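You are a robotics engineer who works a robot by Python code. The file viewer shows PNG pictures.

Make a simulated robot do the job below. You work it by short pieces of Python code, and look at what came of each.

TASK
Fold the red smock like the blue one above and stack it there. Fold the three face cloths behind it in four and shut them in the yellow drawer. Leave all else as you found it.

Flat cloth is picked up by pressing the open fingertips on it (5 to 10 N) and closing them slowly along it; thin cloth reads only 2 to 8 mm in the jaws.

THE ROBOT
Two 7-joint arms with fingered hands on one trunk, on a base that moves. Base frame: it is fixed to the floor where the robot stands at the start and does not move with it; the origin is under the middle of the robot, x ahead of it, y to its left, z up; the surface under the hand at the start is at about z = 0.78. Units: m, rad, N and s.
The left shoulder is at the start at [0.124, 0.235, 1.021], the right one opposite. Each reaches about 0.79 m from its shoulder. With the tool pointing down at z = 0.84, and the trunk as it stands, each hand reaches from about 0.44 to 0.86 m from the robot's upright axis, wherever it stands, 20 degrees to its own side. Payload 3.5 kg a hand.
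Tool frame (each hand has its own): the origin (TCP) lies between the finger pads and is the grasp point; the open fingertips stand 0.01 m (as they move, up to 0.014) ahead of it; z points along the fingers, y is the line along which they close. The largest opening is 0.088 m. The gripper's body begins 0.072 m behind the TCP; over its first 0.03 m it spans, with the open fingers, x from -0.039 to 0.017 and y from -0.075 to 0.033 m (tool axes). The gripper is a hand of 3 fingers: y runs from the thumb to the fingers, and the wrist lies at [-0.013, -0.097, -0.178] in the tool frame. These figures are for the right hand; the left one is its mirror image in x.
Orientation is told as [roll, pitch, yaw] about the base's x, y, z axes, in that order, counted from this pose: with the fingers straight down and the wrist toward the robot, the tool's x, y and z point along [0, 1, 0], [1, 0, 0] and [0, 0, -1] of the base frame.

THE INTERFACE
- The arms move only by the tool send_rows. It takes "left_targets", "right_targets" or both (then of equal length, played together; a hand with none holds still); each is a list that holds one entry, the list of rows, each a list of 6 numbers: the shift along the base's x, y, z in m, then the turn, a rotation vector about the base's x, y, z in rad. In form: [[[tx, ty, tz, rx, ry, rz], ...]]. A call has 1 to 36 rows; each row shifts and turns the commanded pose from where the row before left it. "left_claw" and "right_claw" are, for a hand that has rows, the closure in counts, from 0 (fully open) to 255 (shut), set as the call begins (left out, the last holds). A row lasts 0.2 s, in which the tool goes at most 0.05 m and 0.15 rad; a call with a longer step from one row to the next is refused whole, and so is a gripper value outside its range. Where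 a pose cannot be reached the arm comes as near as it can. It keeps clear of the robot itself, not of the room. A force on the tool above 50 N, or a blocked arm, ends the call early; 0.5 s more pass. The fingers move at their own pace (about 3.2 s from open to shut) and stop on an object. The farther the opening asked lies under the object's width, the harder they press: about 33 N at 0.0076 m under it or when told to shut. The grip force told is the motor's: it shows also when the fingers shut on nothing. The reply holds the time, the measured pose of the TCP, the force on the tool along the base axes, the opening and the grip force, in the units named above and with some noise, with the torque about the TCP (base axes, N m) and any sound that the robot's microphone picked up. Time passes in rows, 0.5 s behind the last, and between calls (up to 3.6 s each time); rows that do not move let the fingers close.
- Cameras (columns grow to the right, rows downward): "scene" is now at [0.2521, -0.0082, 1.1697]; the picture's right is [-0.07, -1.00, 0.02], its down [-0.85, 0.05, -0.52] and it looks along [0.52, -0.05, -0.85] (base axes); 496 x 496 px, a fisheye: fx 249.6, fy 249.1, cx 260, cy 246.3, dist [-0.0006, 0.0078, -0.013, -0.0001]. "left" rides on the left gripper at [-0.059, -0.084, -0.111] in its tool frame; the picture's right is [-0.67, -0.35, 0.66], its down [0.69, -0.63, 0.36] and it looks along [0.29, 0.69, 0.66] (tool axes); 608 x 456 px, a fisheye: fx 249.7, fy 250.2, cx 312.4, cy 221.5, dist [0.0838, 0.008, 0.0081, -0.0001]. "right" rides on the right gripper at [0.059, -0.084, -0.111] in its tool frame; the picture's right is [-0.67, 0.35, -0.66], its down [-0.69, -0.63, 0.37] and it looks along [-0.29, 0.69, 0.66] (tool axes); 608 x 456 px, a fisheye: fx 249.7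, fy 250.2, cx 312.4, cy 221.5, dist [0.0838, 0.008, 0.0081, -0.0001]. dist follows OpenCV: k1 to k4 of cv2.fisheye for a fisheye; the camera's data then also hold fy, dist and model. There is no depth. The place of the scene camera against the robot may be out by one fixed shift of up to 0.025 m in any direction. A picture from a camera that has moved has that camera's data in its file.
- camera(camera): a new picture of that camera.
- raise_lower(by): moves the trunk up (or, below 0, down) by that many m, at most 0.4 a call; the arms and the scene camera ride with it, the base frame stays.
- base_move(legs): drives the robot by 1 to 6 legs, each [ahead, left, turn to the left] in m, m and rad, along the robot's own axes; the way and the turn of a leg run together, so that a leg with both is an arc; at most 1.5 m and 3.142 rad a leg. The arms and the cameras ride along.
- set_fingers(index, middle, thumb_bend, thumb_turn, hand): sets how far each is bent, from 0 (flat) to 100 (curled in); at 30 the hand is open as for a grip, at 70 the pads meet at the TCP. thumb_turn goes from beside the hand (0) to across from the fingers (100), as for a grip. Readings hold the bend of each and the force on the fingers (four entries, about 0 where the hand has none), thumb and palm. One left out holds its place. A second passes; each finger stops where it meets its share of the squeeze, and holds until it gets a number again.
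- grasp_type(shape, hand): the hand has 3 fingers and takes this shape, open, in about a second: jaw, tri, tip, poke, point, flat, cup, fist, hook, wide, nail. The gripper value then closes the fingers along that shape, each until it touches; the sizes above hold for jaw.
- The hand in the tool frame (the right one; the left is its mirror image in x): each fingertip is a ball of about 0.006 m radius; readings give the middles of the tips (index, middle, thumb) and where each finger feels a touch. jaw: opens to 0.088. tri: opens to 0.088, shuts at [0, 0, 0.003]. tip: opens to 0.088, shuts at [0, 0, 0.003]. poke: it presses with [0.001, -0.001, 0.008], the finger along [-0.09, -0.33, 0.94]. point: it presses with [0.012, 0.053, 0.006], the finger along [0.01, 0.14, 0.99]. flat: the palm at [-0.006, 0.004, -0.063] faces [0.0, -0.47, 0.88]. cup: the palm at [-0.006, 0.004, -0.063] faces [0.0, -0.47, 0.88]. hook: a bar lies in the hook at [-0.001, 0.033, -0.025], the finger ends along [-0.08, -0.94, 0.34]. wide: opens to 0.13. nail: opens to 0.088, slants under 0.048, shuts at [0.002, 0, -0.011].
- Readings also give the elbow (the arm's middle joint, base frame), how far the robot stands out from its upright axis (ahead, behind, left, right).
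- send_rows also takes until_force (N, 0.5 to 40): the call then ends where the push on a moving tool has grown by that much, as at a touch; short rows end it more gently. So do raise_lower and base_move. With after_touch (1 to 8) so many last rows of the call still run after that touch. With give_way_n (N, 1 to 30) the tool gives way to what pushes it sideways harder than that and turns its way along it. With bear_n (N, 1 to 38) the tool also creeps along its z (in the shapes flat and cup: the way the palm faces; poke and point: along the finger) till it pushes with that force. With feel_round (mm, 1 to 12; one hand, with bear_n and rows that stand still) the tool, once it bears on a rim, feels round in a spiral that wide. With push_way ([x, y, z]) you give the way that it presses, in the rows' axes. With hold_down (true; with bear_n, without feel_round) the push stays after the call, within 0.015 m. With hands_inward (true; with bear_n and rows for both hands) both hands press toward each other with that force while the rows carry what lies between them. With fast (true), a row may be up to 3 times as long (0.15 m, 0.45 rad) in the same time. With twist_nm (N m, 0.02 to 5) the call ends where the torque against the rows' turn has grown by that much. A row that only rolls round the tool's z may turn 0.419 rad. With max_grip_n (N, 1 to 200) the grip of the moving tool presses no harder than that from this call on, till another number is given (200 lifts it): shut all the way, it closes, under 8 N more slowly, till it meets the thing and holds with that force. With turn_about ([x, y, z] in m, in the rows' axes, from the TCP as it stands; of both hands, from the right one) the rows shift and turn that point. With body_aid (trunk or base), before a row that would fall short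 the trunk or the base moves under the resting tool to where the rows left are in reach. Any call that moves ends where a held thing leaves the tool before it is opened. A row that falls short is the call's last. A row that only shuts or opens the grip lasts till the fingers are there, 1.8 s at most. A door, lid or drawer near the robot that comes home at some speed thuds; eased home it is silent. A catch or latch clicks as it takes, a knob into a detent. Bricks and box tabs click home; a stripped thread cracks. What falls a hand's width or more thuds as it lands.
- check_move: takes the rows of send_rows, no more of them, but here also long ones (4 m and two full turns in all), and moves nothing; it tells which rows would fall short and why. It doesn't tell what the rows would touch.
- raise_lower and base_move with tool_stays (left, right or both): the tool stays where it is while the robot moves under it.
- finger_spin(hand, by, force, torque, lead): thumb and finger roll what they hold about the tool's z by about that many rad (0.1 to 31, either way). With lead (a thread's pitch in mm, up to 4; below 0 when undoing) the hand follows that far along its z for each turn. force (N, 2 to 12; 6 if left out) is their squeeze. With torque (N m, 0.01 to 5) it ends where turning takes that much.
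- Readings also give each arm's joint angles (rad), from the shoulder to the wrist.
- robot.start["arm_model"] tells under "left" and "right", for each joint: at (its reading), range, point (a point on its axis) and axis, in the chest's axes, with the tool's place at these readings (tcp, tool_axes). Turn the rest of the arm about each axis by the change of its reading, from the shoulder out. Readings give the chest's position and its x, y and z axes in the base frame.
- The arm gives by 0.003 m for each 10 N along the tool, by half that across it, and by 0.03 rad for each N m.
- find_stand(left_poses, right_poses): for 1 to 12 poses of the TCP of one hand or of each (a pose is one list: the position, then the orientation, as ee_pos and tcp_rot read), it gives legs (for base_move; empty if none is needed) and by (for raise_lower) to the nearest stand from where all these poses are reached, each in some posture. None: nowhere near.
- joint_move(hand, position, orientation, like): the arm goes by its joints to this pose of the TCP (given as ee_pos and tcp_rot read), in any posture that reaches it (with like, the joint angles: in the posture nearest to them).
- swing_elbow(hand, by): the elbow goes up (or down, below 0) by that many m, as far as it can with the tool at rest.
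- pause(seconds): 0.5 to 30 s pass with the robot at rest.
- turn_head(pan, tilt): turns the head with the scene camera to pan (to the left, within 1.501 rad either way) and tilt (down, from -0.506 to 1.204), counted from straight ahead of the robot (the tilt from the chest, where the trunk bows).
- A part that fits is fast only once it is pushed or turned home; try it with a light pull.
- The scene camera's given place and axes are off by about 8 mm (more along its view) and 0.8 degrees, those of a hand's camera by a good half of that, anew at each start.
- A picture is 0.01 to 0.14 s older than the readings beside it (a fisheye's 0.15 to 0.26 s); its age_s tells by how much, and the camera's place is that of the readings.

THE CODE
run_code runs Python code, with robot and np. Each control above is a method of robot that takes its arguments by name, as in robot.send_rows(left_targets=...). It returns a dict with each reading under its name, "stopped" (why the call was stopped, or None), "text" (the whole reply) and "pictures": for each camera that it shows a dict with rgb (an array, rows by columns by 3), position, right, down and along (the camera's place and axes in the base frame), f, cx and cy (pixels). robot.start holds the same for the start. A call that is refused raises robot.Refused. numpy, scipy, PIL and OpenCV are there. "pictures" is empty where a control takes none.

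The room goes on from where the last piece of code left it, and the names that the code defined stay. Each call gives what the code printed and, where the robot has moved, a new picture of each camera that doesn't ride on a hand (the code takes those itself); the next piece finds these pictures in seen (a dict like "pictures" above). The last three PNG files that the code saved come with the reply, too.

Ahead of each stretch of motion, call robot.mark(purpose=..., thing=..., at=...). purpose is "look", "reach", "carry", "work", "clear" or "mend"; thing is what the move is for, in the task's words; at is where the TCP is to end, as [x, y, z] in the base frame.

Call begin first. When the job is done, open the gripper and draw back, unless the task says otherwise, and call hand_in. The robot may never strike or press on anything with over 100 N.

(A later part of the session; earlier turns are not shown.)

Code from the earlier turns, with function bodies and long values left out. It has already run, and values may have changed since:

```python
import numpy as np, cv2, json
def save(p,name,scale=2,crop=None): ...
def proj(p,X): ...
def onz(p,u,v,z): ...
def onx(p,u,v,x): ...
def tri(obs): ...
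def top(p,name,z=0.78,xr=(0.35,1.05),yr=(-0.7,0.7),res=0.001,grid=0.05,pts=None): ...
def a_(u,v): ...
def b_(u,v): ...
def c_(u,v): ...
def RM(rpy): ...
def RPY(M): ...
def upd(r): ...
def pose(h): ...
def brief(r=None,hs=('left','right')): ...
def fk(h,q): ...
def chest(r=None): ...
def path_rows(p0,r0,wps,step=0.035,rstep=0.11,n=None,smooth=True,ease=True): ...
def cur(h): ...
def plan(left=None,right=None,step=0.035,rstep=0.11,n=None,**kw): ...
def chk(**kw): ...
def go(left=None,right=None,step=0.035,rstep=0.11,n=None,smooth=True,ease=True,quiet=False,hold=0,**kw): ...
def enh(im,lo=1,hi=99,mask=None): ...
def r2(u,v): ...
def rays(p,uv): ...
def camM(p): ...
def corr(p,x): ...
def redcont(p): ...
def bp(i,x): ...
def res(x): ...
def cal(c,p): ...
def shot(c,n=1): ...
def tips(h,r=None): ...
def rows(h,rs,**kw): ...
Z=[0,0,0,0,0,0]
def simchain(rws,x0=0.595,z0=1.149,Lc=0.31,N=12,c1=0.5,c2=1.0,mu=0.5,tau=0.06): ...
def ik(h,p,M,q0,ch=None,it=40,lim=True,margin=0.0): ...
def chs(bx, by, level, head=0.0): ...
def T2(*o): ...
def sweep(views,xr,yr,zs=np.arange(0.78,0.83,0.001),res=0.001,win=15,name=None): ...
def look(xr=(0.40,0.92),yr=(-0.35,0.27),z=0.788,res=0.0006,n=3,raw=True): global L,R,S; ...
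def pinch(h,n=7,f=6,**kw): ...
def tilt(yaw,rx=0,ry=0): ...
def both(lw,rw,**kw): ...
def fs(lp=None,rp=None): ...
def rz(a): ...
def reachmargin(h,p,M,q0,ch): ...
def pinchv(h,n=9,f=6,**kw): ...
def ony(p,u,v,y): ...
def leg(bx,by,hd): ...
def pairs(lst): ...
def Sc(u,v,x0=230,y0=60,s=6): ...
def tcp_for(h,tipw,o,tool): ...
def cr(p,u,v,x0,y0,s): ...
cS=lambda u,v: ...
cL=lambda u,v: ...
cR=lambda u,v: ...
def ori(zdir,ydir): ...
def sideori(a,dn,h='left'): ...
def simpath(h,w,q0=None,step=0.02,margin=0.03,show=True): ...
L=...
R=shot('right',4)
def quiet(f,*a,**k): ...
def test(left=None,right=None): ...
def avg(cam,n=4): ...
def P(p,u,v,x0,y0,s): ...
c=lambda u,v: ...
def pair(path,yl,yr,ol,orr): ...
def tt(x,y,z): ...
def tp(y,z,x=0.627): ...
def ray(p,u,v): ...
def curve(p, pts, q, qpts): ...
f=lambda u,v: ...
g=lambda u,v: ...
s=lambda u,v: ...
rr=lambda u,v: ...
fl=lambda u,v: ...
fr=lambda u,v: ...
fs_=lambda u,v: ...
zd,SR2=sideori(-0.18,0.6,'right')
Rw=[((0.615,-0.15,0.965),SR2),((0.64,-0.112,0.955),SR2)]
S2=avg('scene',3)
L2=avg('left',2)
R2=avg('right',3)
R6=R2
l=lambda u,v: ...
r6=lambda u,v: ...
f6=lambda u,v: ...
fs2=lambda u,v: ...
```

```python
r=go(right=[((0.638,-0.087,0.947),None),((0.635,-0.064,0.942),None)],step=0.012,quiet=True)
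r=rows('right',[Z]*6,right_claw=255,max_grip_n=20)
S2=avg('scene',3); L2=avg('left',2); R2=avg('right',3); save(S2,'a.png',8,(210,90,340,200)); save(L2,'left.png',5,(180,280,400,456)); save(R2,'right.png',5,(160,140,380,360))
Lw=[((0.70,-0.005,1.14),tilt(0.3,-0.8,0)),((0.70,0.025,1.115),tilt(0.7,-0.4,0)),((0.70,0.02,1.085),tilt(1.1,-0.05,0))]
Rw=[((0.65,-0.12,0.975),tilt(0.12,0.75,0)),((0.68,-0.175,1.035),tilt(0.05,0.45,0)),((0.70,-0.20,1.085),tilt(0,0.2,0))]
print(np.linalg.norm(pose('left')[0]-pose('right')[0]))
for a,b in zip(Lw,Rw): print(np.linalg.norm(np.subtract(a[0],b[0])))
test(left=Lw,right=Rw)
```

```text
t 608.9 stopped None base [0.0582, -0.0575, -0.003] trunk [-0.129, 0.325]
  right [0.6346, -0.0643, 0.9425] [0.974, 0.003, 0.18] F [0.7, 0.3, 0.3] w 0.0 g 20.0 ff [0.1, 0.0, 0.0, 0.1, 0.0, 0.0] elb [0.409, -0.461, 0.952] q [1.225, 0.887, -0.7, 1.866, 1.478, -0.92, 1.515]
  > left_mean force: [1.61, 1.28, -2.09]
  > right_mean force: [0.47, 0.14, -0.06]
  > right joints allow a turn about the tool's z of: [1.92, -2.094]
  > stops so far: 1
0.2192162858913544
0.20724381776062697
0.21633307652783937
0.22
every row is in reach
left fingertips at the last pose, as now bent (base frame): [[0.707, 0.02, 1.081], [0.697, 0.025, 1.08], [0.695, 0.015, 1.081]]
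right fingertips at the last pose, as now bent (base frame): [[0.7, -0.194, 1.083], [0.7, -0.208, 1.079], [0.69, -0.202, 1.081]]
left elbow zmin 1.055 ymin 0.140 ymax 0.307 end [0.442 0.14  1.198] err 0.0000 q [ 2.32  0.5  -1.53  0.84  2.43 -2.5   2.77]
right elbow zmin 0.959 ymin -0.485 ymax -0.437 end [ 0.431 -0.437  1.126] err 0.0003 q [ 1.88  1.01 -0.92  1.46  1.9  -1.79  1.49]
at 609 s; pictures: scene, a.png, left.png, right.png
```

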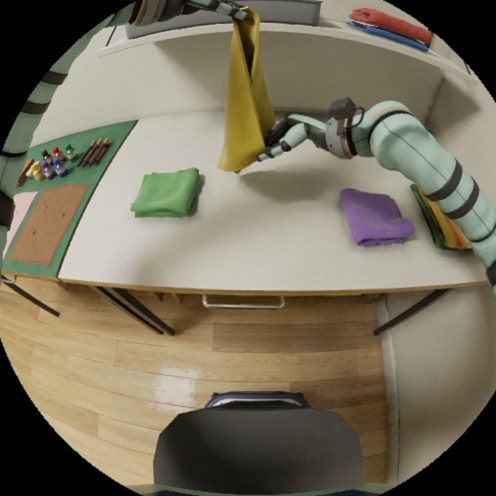

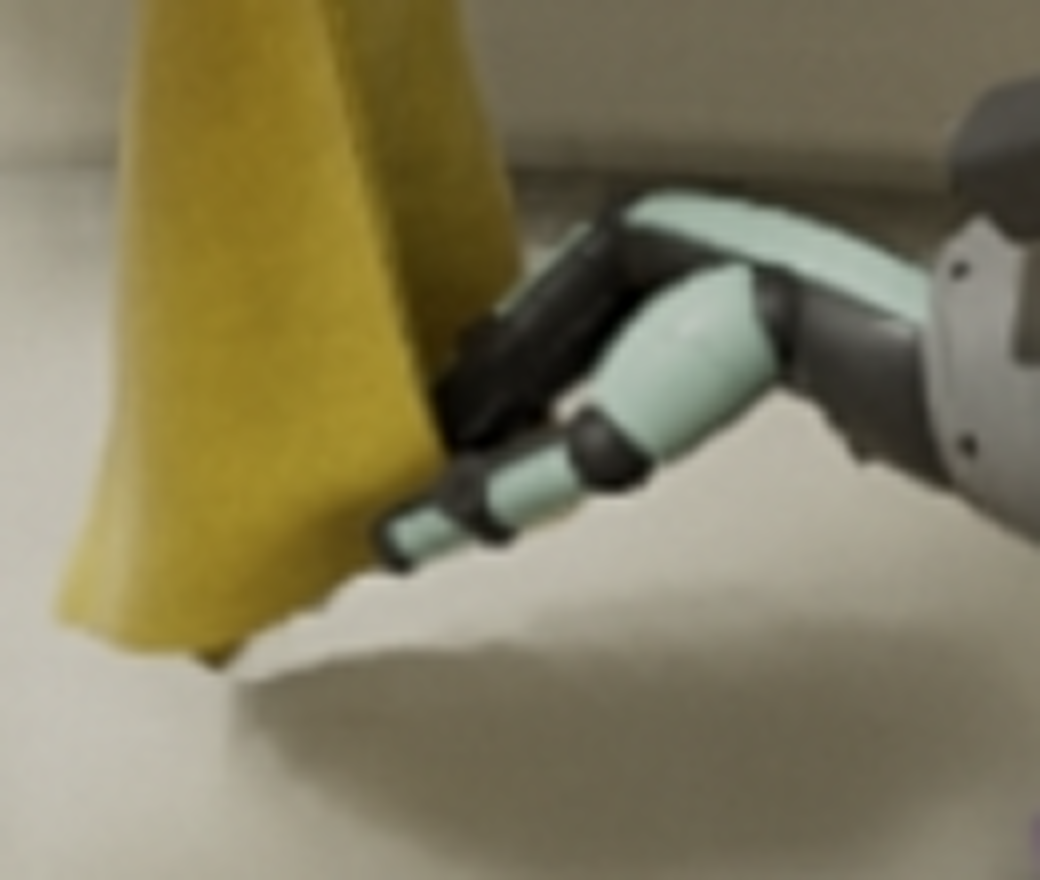

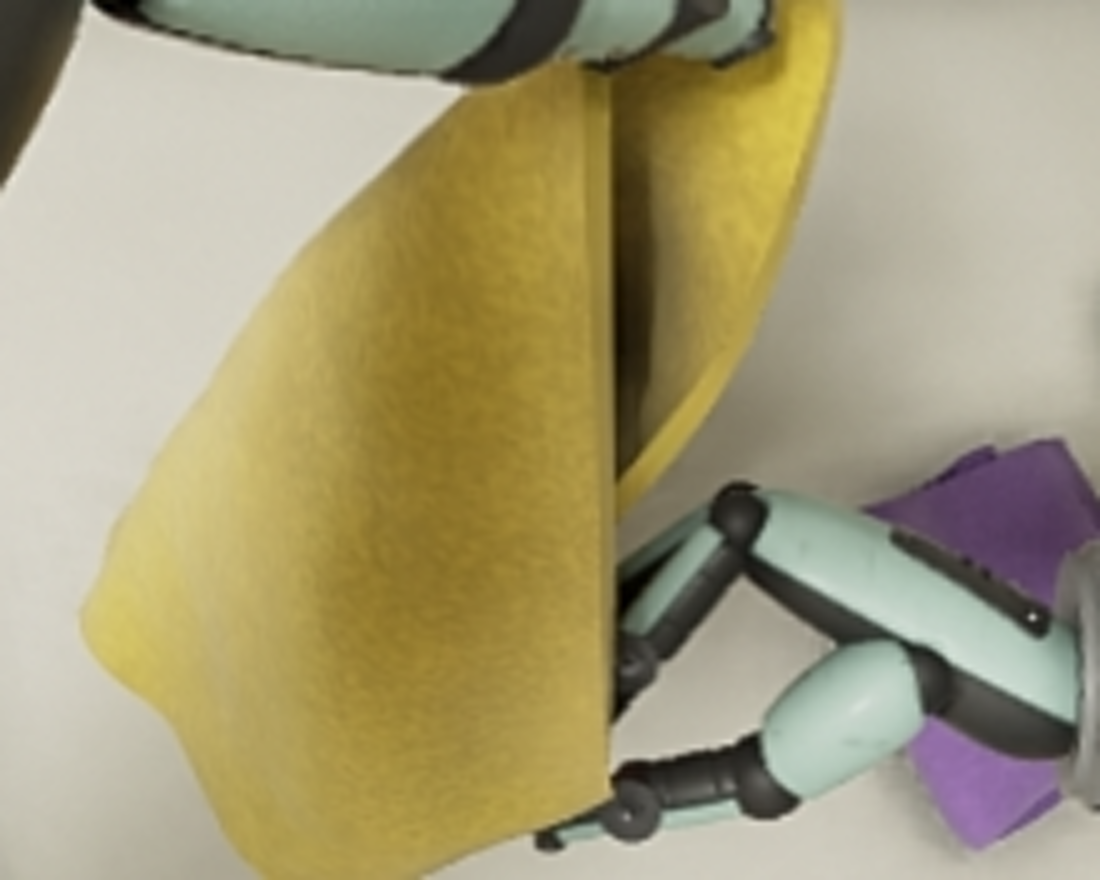

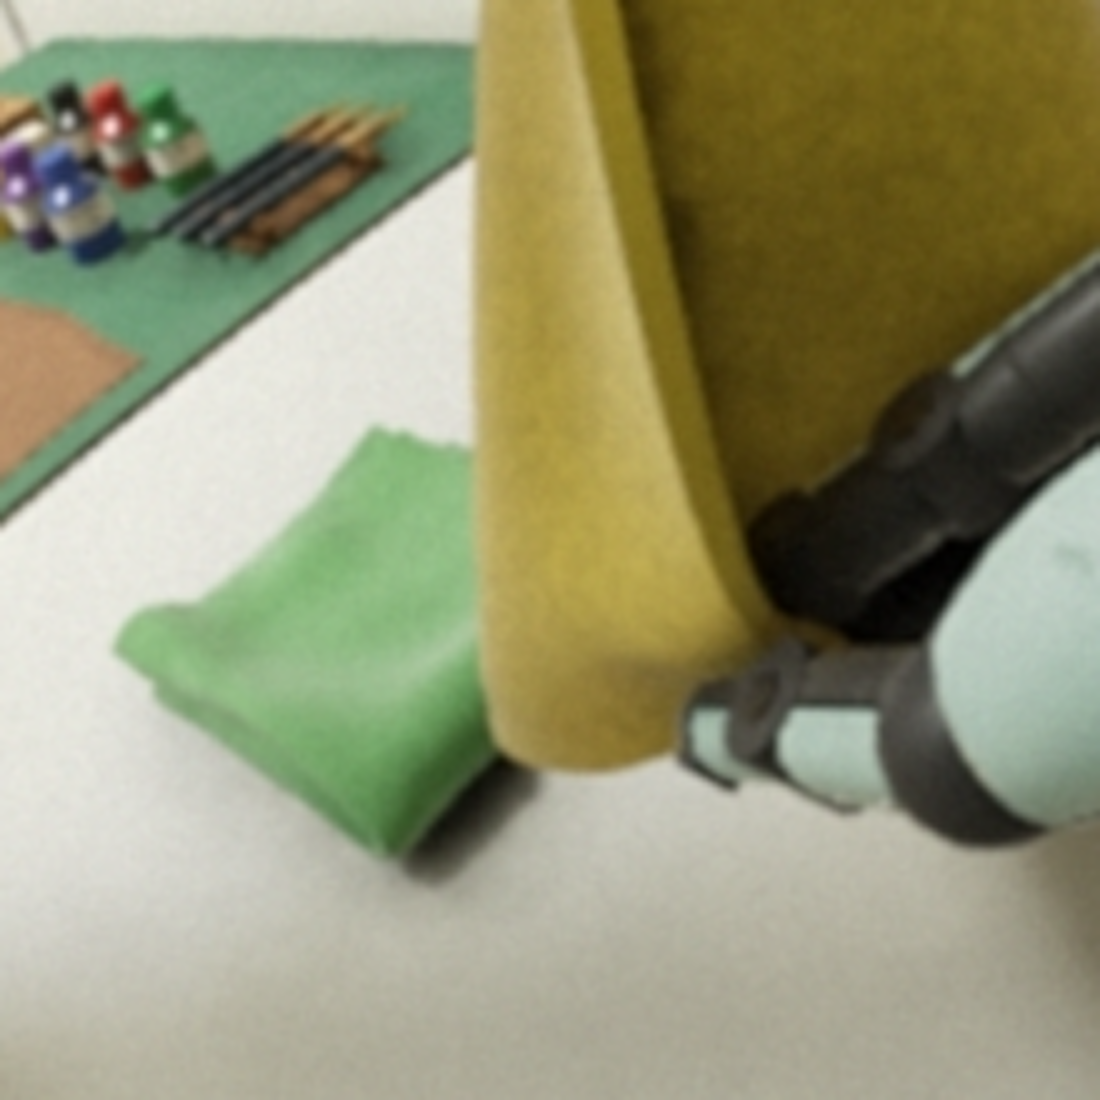

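```python
Lw=[((0.70,-0.02,1.14),tilt(0.25,-0.75,0)),((0.70,0.005,1.115),tilt(0.55,-0.35,0)),((0.70,-0.005,1.085),tilt(0.8,0.05,0))]
Rw=[((0.65,-0.125,0.975),tilt(0.12,0.75,0)),((0.68,-0.182,1.035),tilt(0.05,0.45,0)),((0.70,-0.21,1.085),tilt(0,0.2,0))]
for a,b in zip(Lw,Rw): print(np.linalg.norm(np.subtract(a[0],b[0])))
path=[(0.72,1.06),(0.695,1.022),(0.595,0.93),(0.525,0.865),(0.485,0.835)]
L2w,R2w=pair(path,-0.005,-0.21,lambda i:tilt([0.8,0.8,0.6,0.45,0.35][i],0.05,0),lambda i:tilt(0,0.2,[-0.1,-0.1,0,0.05,0.1][i]))
test(left=Lw,right=Rw); test(left=Lw+L2w,right=Rw+R2w)
```

```text
0.2018662923818634
0.2043746559630132
0.205
every row is in reach
left fingertips at the last pose, as now bent (base frame): [[0.707, -0.007, 1.081], [0.699, 0.001, 1.081], [0.694, -0.008, 1.081]]
right fingertips at the last pose, as now bent (base frame): [[0.7, -0.204, 1.083], [0.7, -0.218, 1.079], [0.69, -0.212, 1.081]]
left elbow zmin 1.055 ymin 0.141 ymax 0.305 end [0.446 0.141 1.191] err 0.0000 q [ 2.28  0.49 -1.42  0.94  2.21 -2.41  2.49]
right elbow zmin 0.959 ymin -0.489 ymax -0.443 end [ 0.428 -0.443  1.124] err 0.0003 q [ 1.87  1.03 -0.91  1.47  1.9  -1.79  1.47]
every row is in reach
left fingertips at the last pose, as now bent (base frame): [[0.49, -0.009, 0.831], [0.487, 0.001, 0.831], [0.478, -0.005, 0.831]]
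right fingertips at the last pose, as now bent (base frame): [[0.485, -0.204, 0.833], [0.485, -0.218, 0.829], [0.475, -0.212, 0.832]]
left elbow zmin 1.055 ymin 0.138 ymax 0.305 end [0.431 0.159 1.22 ] err 0.0003 q [ 2.43  0.57 -2.04  2.26  1.72 -1.51  2.97]
right elbow zmin 0.877 ymin -0.539 ymax -0.445 end [ 0.328 -0.498  0.877] err 0.0003 q [ 0.79  0.9  -0.42  2.48  1.58 -2.2   2.03]
at 609 s; pictures: scene
```

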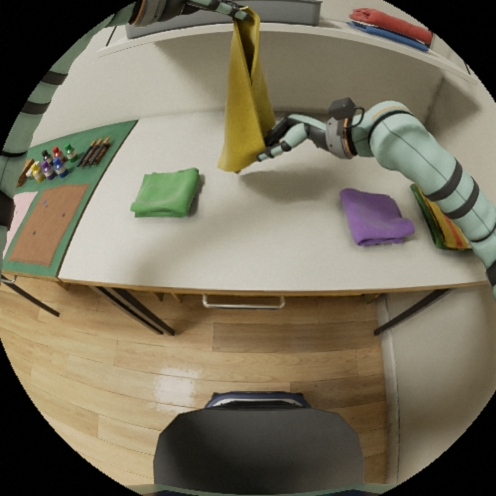

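```python
robot.mark(purpose='work',thing='yellow face cloth',at=[0.70,-0.21,1.085])
r=go(left=Lw,right=Rw,step=0.02)
for i in range(3): shot('scene')
S2=avg('scene',2); L2=avg('left',1); R2=avg('right',1); save(S2,'a.png',2); save(L2,'left.png',2); save(R2,'right.png',2)
```

```text
t 613.4 stopped None base [0.0582, -0.0575, -0.003] trunk [-0.129, 0.325]
  left [0.6995, -0.0056, 1.0844] [0.037, -0.038, 0.796] F [0.7, 0.0, -1.0] w 0.0 g 20.0 ff [0.1, 0.0, 0.0, 0.0, 0.0, 0.0] elb [0.443, 0.144, 1.197] q [2.302, 0.513, -1.445, 0.979, 2.236, -2.407, 2.513]
  right [0.6998, -0.2105, 1.085] [0.195, -0.002, 0.005] F [1.5, 0.5, -1.4] w 0.0 g 20.1 ff [0.1, 0.0, 0.0, 0.0, 0.0, 0.0] elb [0.425, -0.445, 1.127] q [1.881, 1.044, -0.911, 1.485, 1.911, -1.796, 1.48]
  > left joints allow a turn about the tool's z of: [2.443, -0.349]
  > right joints allow a turn about the tool's z of: [1.222, -1.745]
  > stops so far: 1
at 614 s; pictures: scene, a.png, left.png, right.png
```

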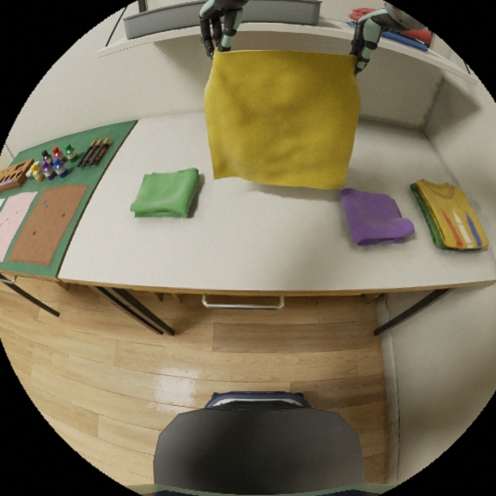

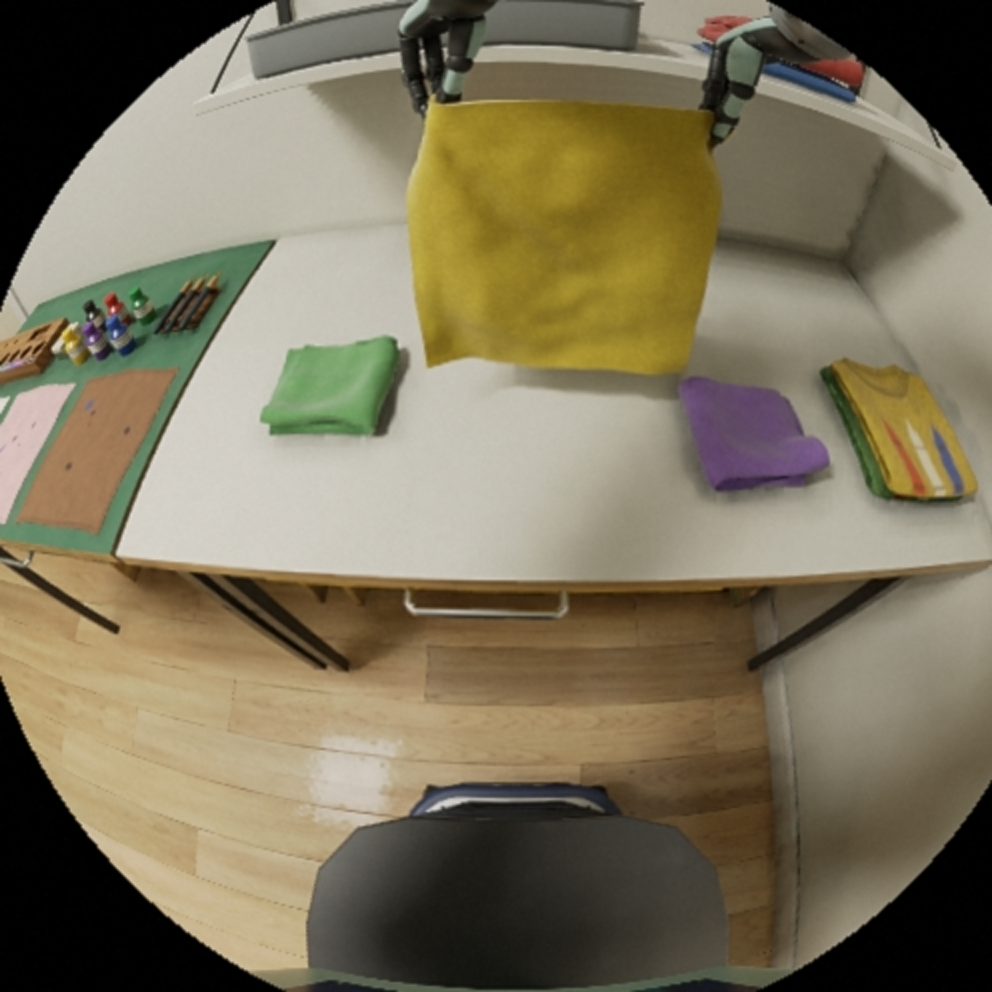

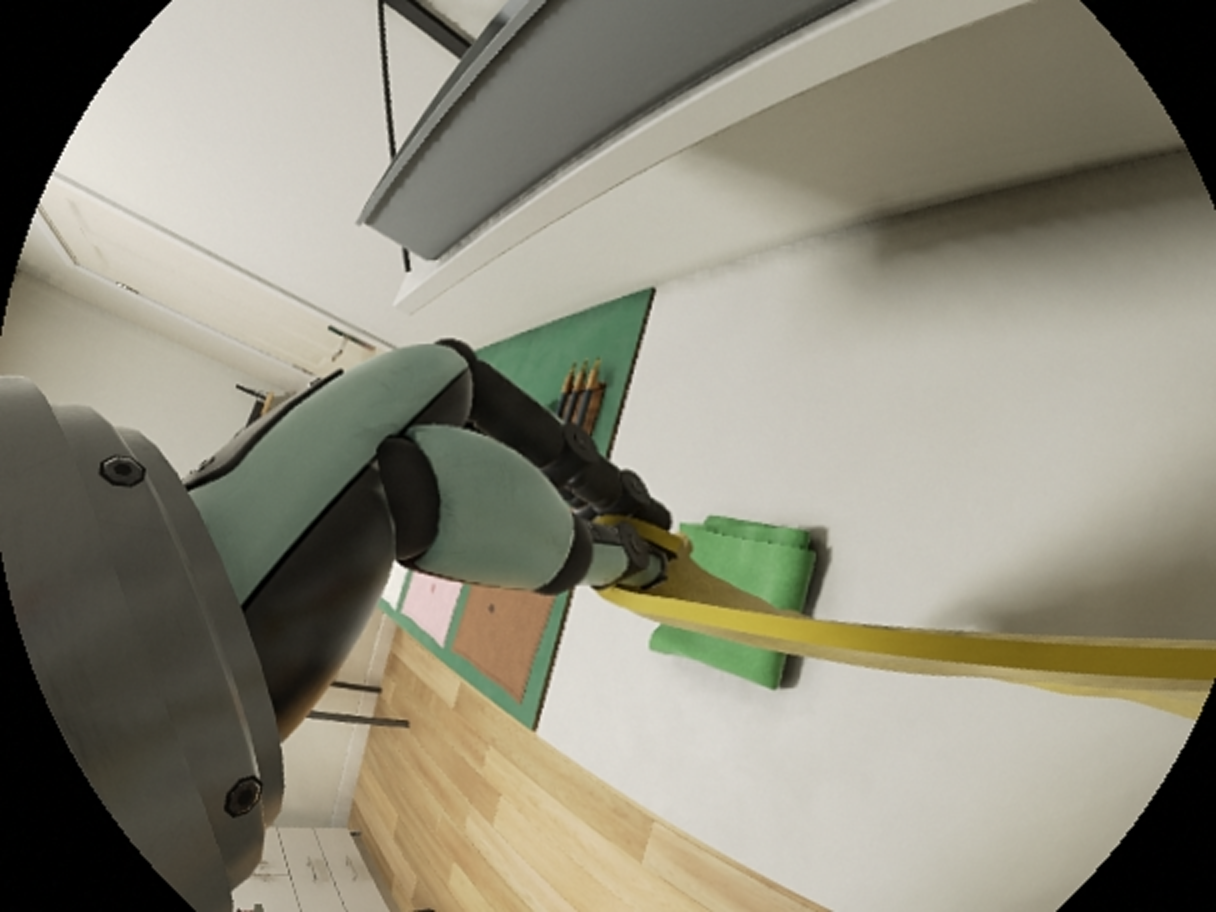

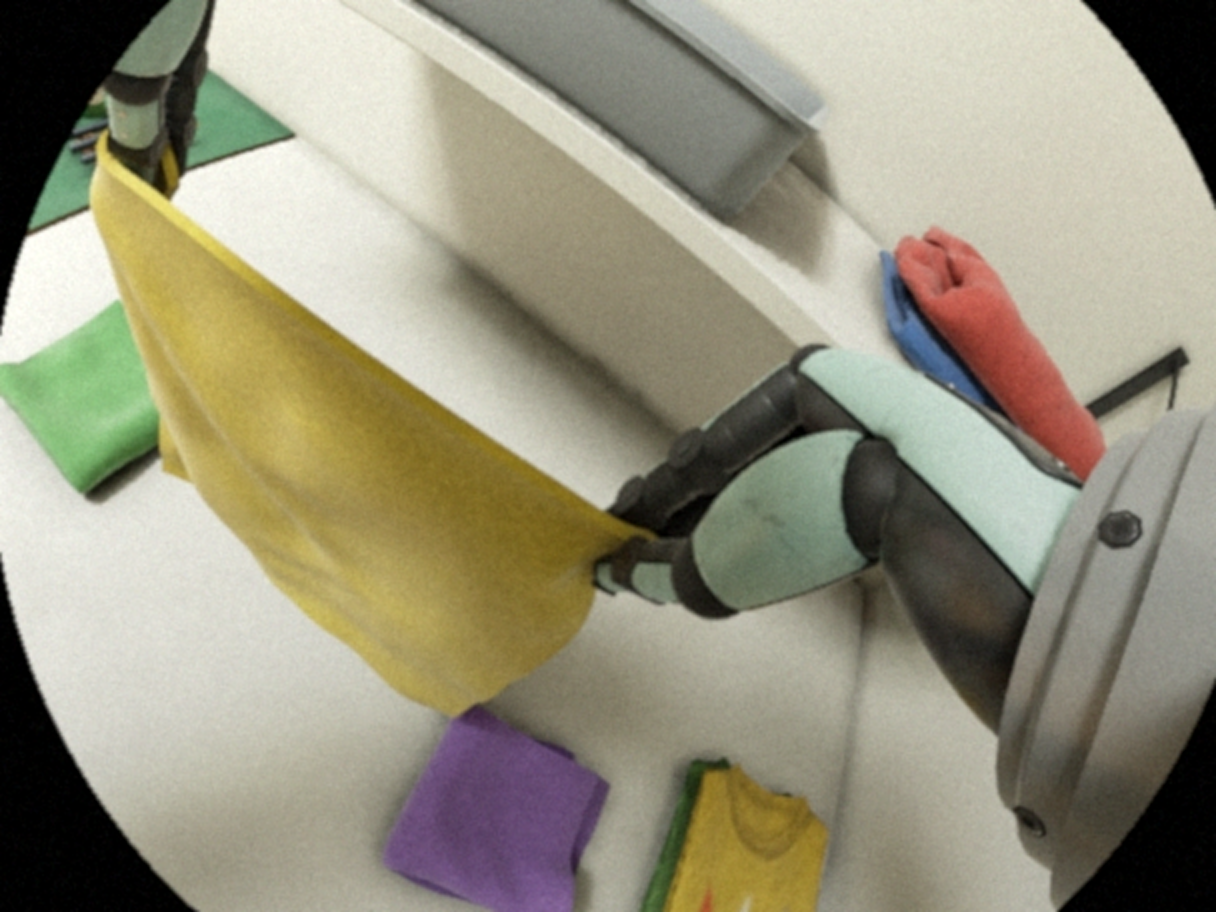

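```python
S2=avg('scene',2); R2=avg('right',2); save(S2,'a.png',6,(195,140,365,215)); save(R2,'right.png',4,(50,180,320,380))
print(T2((S2,428,367,2),(R2,163,472,2)),T2((S2,688,372,2),(R2,455,715,2)))
for z in (0.81,0.83): print(onz(S2,214,183.5,z),onz(S2,344,186,z))
test(left=L2w,right=R2w)
```

```text
(array([0.6759, 0.0218, 0.8391]), array([0.001, 0.001])) (array([ 0.667 , -0.2432,  0.8442]), array([0.0008, 0.0008]))
[0.70532826 0.02761605 0.81      ] [ 0.70220691 -0.2622087   0.81      ]
[0.68402634 0.02254887 0.83      ] [ 0.68107171 -0.25179449  0.83      ]
every row is in reach
left fingertips at the last pose, as now bent (base frame): [[0.49, -0.009, 0.831], [0.488, 0.002, 0.831], [0.478, -0.004, 0.831]]
right fingertips at the last pose, as now bent (base frame): [[0.485, -0.203, 0.833], [0.485, -0.217, 0.829], [0.475, -0.211, 0.833]]
left elbow zmin 1.134 ymin 0.137 ymax 0.229 end [0.431 0.158 1.22 ] err 0.0002 q [ 2.43  0.57 -2.04  2.26  1.72 -1.5   2.97]
right elbow zmin 0.876 ymin -0.539 ymax -0.445 end [ 0.329 -0.498  0.876] err 0.0003 q [ 0.79  0.89 -0.42  2.48  1.58 -2.21  2.03]
at 616 s; pictures: scene, a.png, right.png
```

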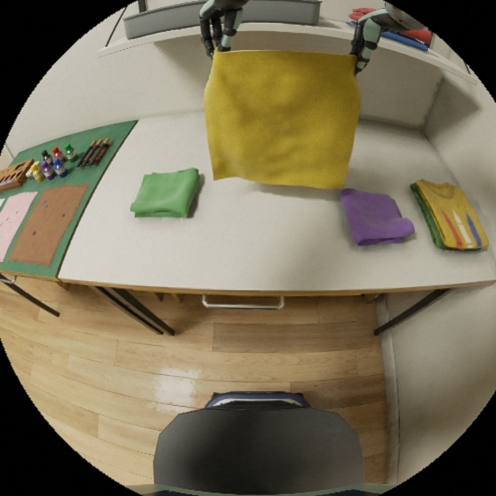

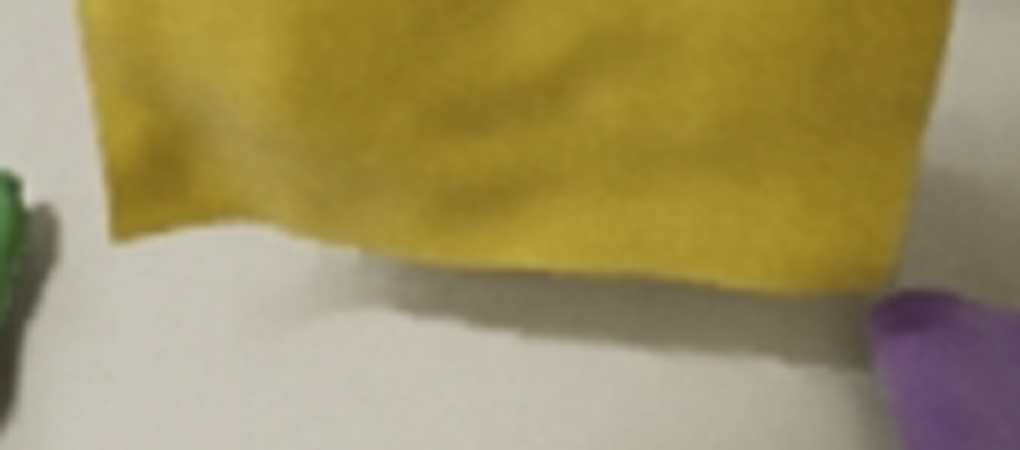

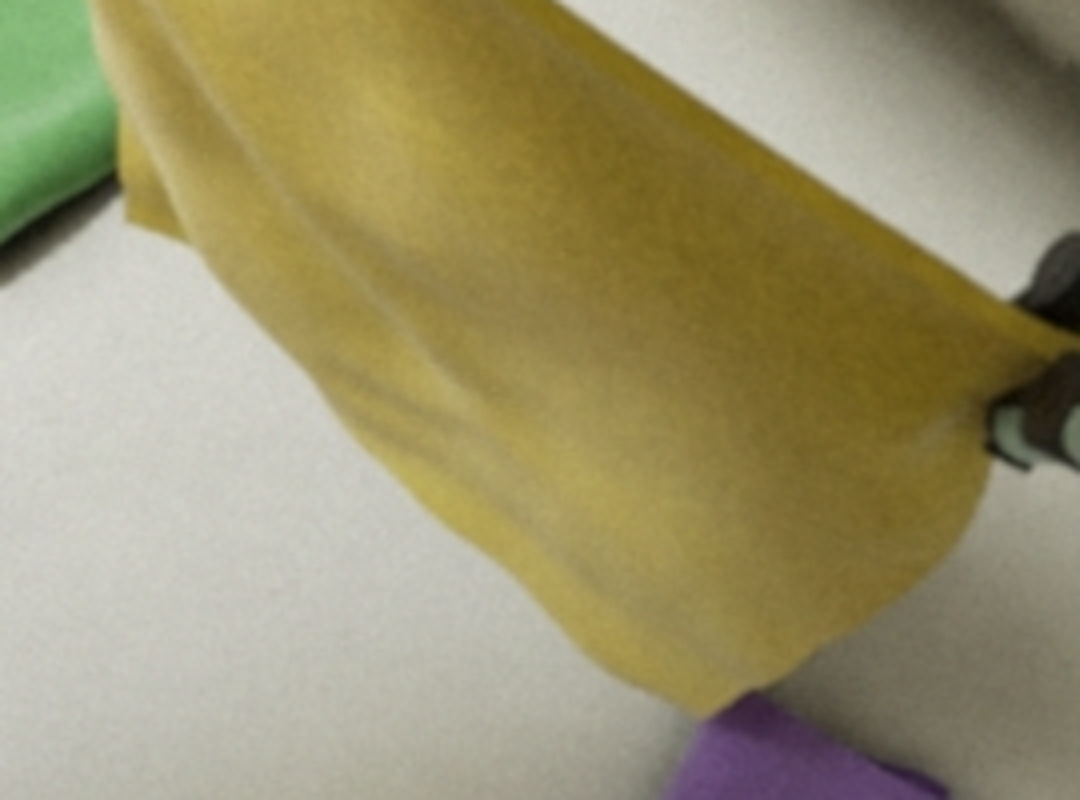

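```python
path=[(0.735,1.062),(0.728,1.028),(0.69,0.99),(0.60,0.912),(0.53,0.855),(0.49,0.832)]
L2w,R2w=pair(path,0.02,-0.185,lambda i:tilt([0.75,0.7,0.65,0.5,0.35,0.25][i],0.05,0),lambda i:tilt(0,[0.2,0.18,0.15,0.1,0.05,0.05][i],[-0.1,-0.1,-0.05,0,0.05,0.1][i]))
test(left=L2w,right=R2w)
robot.mark(purpose='work',thing='yellow face cloth',at=[0.49,-0.185,0.832])
r=go(left=L2w,right=R2w,step=0.02)
look((0.42,0.85),(-0.32,0.18),0.785)
```

```text
every row is in reach
left fingertips at the last pose, as now bent (base frame): [[0.494, 0.015, 0.828], [0.494, 0.027, 0.828], [0.483, 0.022, 0.828]]
right fingertips at the last pose, as now bent (base frame): [[0.49, -0.178, 0.829], [0.49, -0.193, 0.827], [0.48, -0.186, 0.83]]
left elbow zmin 1.091 ymin 0.143 ymax 0.268 end [0.462 0.266 1.091] err 0.0000 q [ 1.87  0.82 -1.57  2.35  1.73 -2.12  2.93]
right elbow zmin 1.035 ymin -0.494 ymax -0.429 end [ 0.402 -0.494  1.035] err 0.0002 q [ 1.49  1.13 -1.21  2.45  1.51 -1.84  2.27]
t 620.5 stopped None base [0.0582, -0.0575, -0.003] trunk [-0.129, 0.325]
  left [0.4892, 0.0205, 0.8318] [0.049, -0.017, 0.253] F [0.4, -2.4, -2.0] w 0.0 g 20.1 ff [0.0, 0.1, 0.0, 0.0, 0.1, 0.1] elb [0.461, 0.264, 1.097] q [1.892, 0.813, -1.588, 2.361, 1.738, -2.128, 2.957]
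  right [0.4899, -0.1844, 0.832] [0.054, 0.099, -0.002] F [2.4, 3.7, 0.2] w 0.0 g 20.1 ff [0.0, 0.0, 0.0, 0.0, 0.0, 0.0] elb [0.402, -0.493, 1.039] q [1.501, 1.134, -1.222, 2.459, 1.511, -1.848, 2.288]
  > left joints allow a turn about the tool's z of: [3.316, 0.0]
  > right joints allow a turn about the tool's z of: [0.524, -2.618]
  > stops so far: 1
at 620 s; pictures: scene, a.png, left.png, right.png
```

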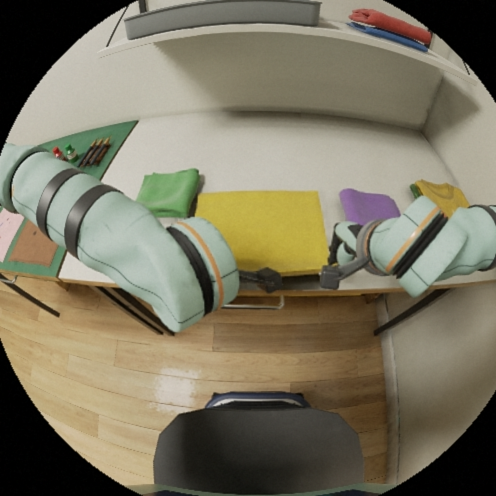

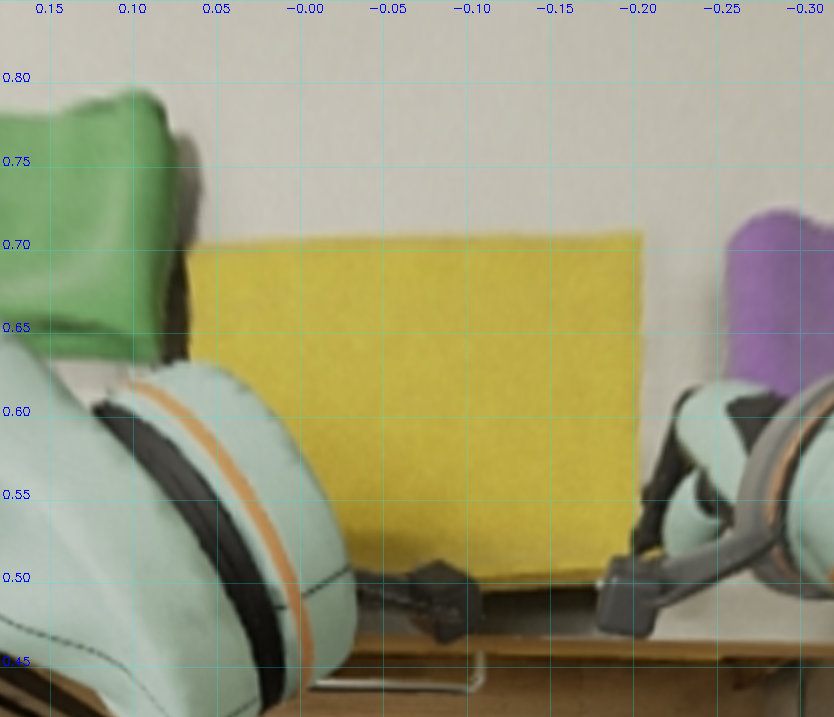

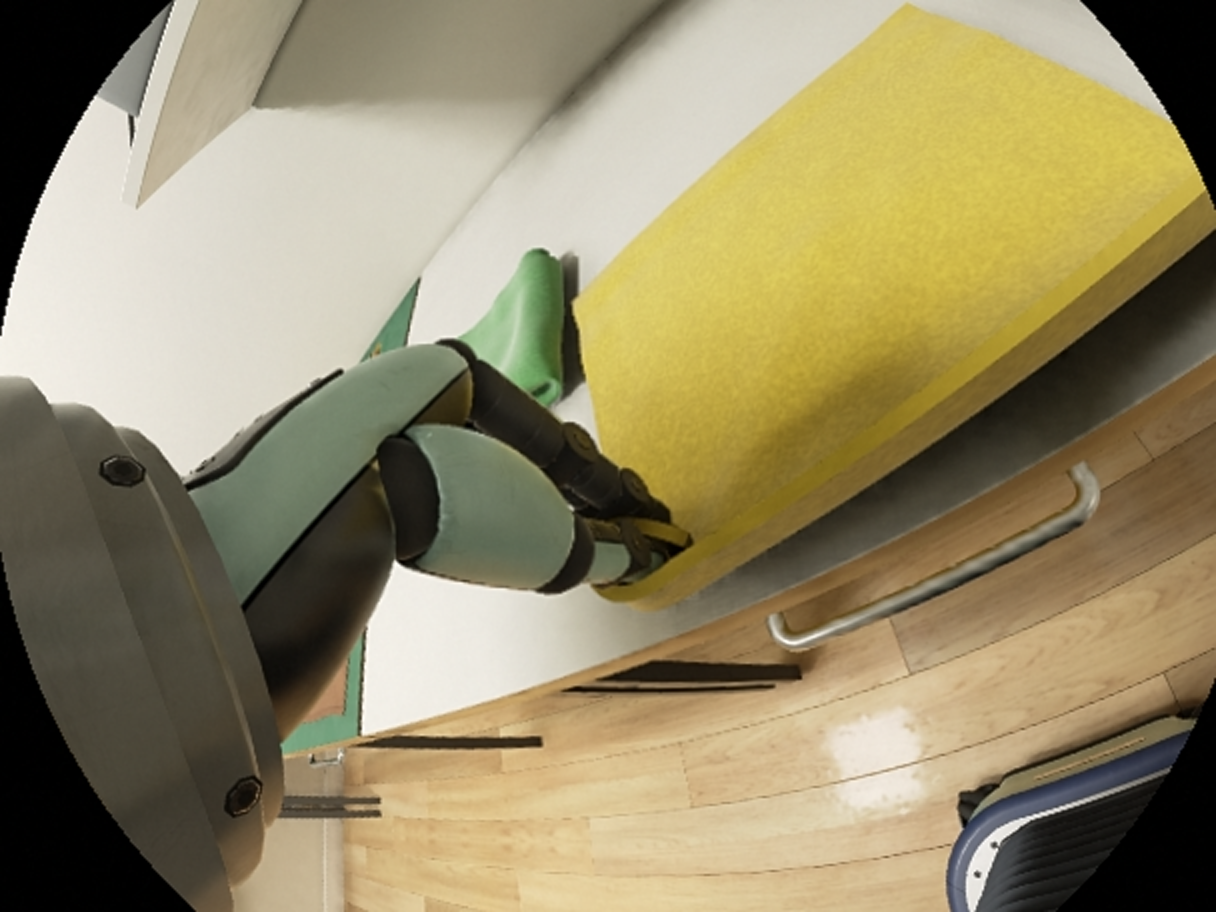

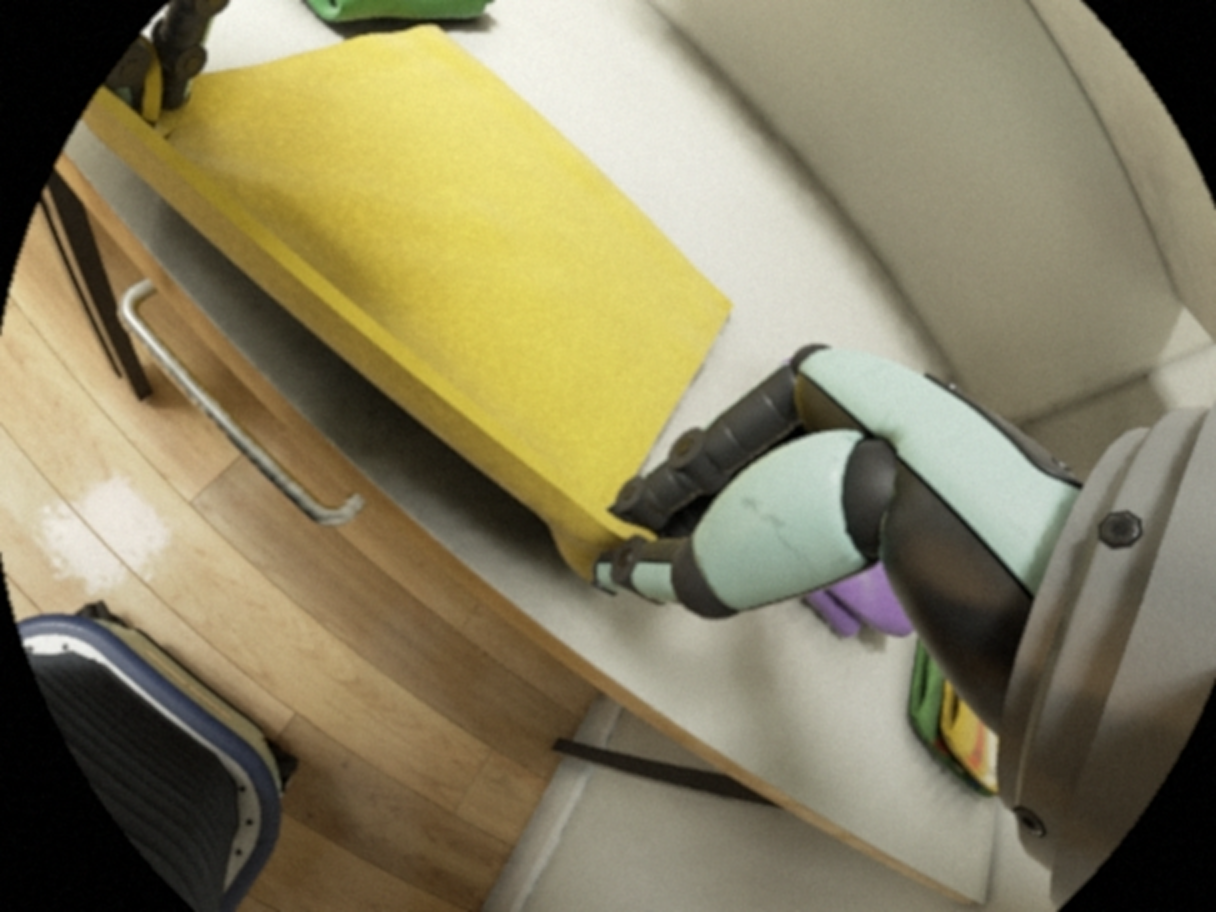

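```python
print('FL',onz(L,572/2,303/2,0.786),onz(R,435/2,26/2,0.786),'FR',onz(L,908/2,4/2,0.786),onz(R,732/2,303/2,0.786))
for yl in (1.4,1.2,1.0):
    Lw=[((0.52,0.02,0.866),tilt(0.25,0.05,0.0)),((0.58,0.02,0.884),tilt(0.25+(yl-0.25)*0.25,0.05,0.05)),((0.645,0.02,0.865),tilt(0.25+(yl-0.25)*0.6,0.05,0.1)),((0.683,0.022,0.835),tilt(0.25+(yl-0.25)*0.85,0.05,0.15)),((0.698,0.024,0.815),tilt(yl,0.05,0.2))]
    Rw=[((0.52,-0.185,0.866),tilt(0,0.08,0.1)),((0.577,-0.186,0.884),tilt(0,0.12,0.2)),((0.638,-0.187,0.865),tilt(0,0.15,0.3)),((0.673,-0.188,0.834),tilt(0,0.2,0.4)),((0.685,-0.188,0.813),tilt(0,0.2,0.45))]
    print('##',yl); test(left=Lw,right=Rw)
```

```text
FL [0.70226384 0.06752556 0.786     ] [0.70387575 0.06732628 0.786     ] FR [ 0.71110447 -0.20804171  0.786     ] [ 0.71280465 -0.20505807  0.786     ]
## 1.4
every row is in reach
left fingertips at the last pose, as now bent (base frame): [[0.705, 0.027, 0.81], [0.694, 0.03, 0.812], [0.695, 0.018, 0.812]]
right fingertips at the last pose, as now bent (base frame): [[0.685, -0.182, 0.811], [0.684, -0.196, 0.807], [0.675, -0.19, 0.814]]
left elbow zmin 1.029 ymin 0.060 ymax 0.277 end [0.455 0.06  1.029] err 0.0003 q [ 1.88  0.09 -1.72  0.33  2.29 -2.32  2.76]
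right elbow zmin 1.003 ymin -0.496 ymax -0.415 end [ 0.447 -0.415  1.003] err 0.0000 q [ 1.51  0.81 -1.06  1.28  1.87 -1.6   1.3 ]
## 1.2
every row is in reach
left fingertips at the last pose, as now bent (base frame): [[0.705, 0.025, 0.81], [0.695, 0.03, 0.811], [0.694, 0.019, 0.812]]
right fingertips at the last pose, as now bent (base frame): [[0.684, -0.182, 0.811], [0.683, -0.196, 0.808], [0.675, -0.19, 0.814]]
left elbow zmin 1.049 ymin 0.112 ymax 0.277 end [0.472 0.112 1.049] err 0.0001 q [ 1.88  0.28 -1.64  0.72  2.16 -2.23  2.73]
right elbow zmin 1.003 ymin -0.496 ymax -0.415 end [ 0.447 -0.415  1.003] err 0.0000 q [ 1.51  0.81 -1.06  1.28  1.87 -1.6   1.3 ]
## 1.0
every row is in reach
left fingertips at the last pose, as now bent (base frame): [[0.705, 0.024, 0.81], [0.696, 0.031, 0.811], [0.693, 0.02, 0.812]]
right fingertips at the last pose, as now bent (base frame): [[0.684, -0.182, 0.811], [0.683, -0.196, 0.807], [0.675, -0.19, 0.814]]
left elbow zmin 1.052 ymin 0.145 ymax 0.278 end [0.477 0.145 1.052] err 0.0000 q [ 1.86  0.39 -1.56  0.93  2.01 -2.14  2.6 ]
right elbow zmin 1.003 ymin -0.496 ymax -0.415 end [ 0.447 -0.415  1.003] err 0.0000 q [ 1.51  0.81 -1.06  1.28  1.87 -1.6   1.3 ]
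at 620 s; pictures: scene
```

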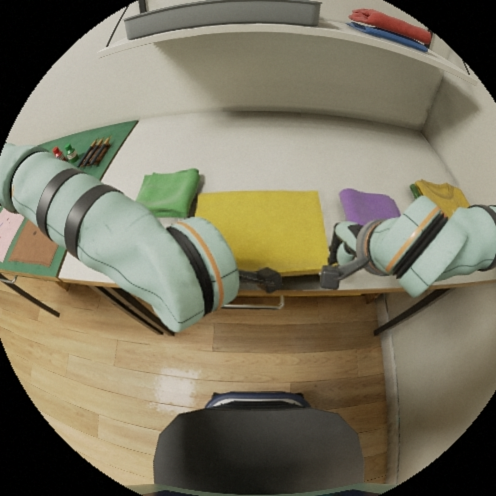

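```python
yl=1.2
Lw=[((0.52,0.019,0.866),tilt(0.25,0.05,0.0)),((0.58,0.018,0.884),tilt(0.25+(yl-0.25)*0.25,0.05,0.05)),((0.645,0.018,0.865),tilt(0.25+(yl-0.25)*0.6,0.05,0.1)),((0.683,0.019,0.835),tilt(0.25+(yl-0.25)*0.85,0.05,0.15)),((0.698,0.02,0.815),tilt(yl,0.05,0.2))]
Rw=[((0.52,-0.186,0.866),tilt(0,0.08,0.1)),((0.577,-0.188,0.884),tilt(0,0.12,0.2)),((0.638,-0.191,0.865),tilt(0,0.15,0.3)),((0.673,-0.193,0.834),tilt(0,0.2,0.4)),((0.685,-0.194,0.813),tilt(0,0.2,0.45))]
robot.mark(purpose='work',thing='yellow face cloth',at=[0.685,-0.194,0.813])
r=go(left=Lw,right=Rw,step=0.02)
look((0.42,0.85),(-0.32,0.18),0.785)
```

```text
t 623.8 stopped None base [0.0582, -0.0575, -0.003] trunk [-0.129, 0.325]
  left [0.6988, 0.0197, 0.815] [0.202, 0.03, 1.201] F [0.4, 1.0, -1.5] w 0.0 g 19.8 ff [0.1, 0.0, 0.0, 0.0, 0.0, 0.0] elb [0.473, 0.115, 1.055] q [1.904, 0.293, -1.656, 0.766, 2.19, -2.229, 2.759]
  right [0.6849, -0.1939, 0.8123] [0.218, 0.445, 0.051] F [0.8, 0.9, -0.4] w 0.0 g 20.2 ff [0.0, 0.0, 0.0, 0.0, 0.0, 0.0] elb [0.444, -0.424, 1.006] q [1.503, 0.841, -1.059, 1.325, 1.876, -1.593, 1.311]
  > left joints allow a turn about the tool's z of: [2.793, -0.175]
  > right joints allow a turn about the tool's z of: [0.349, -1.396]
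  > stops so far: 1
at 624 s; pictures: scene, a.png, left.png, right.png
```

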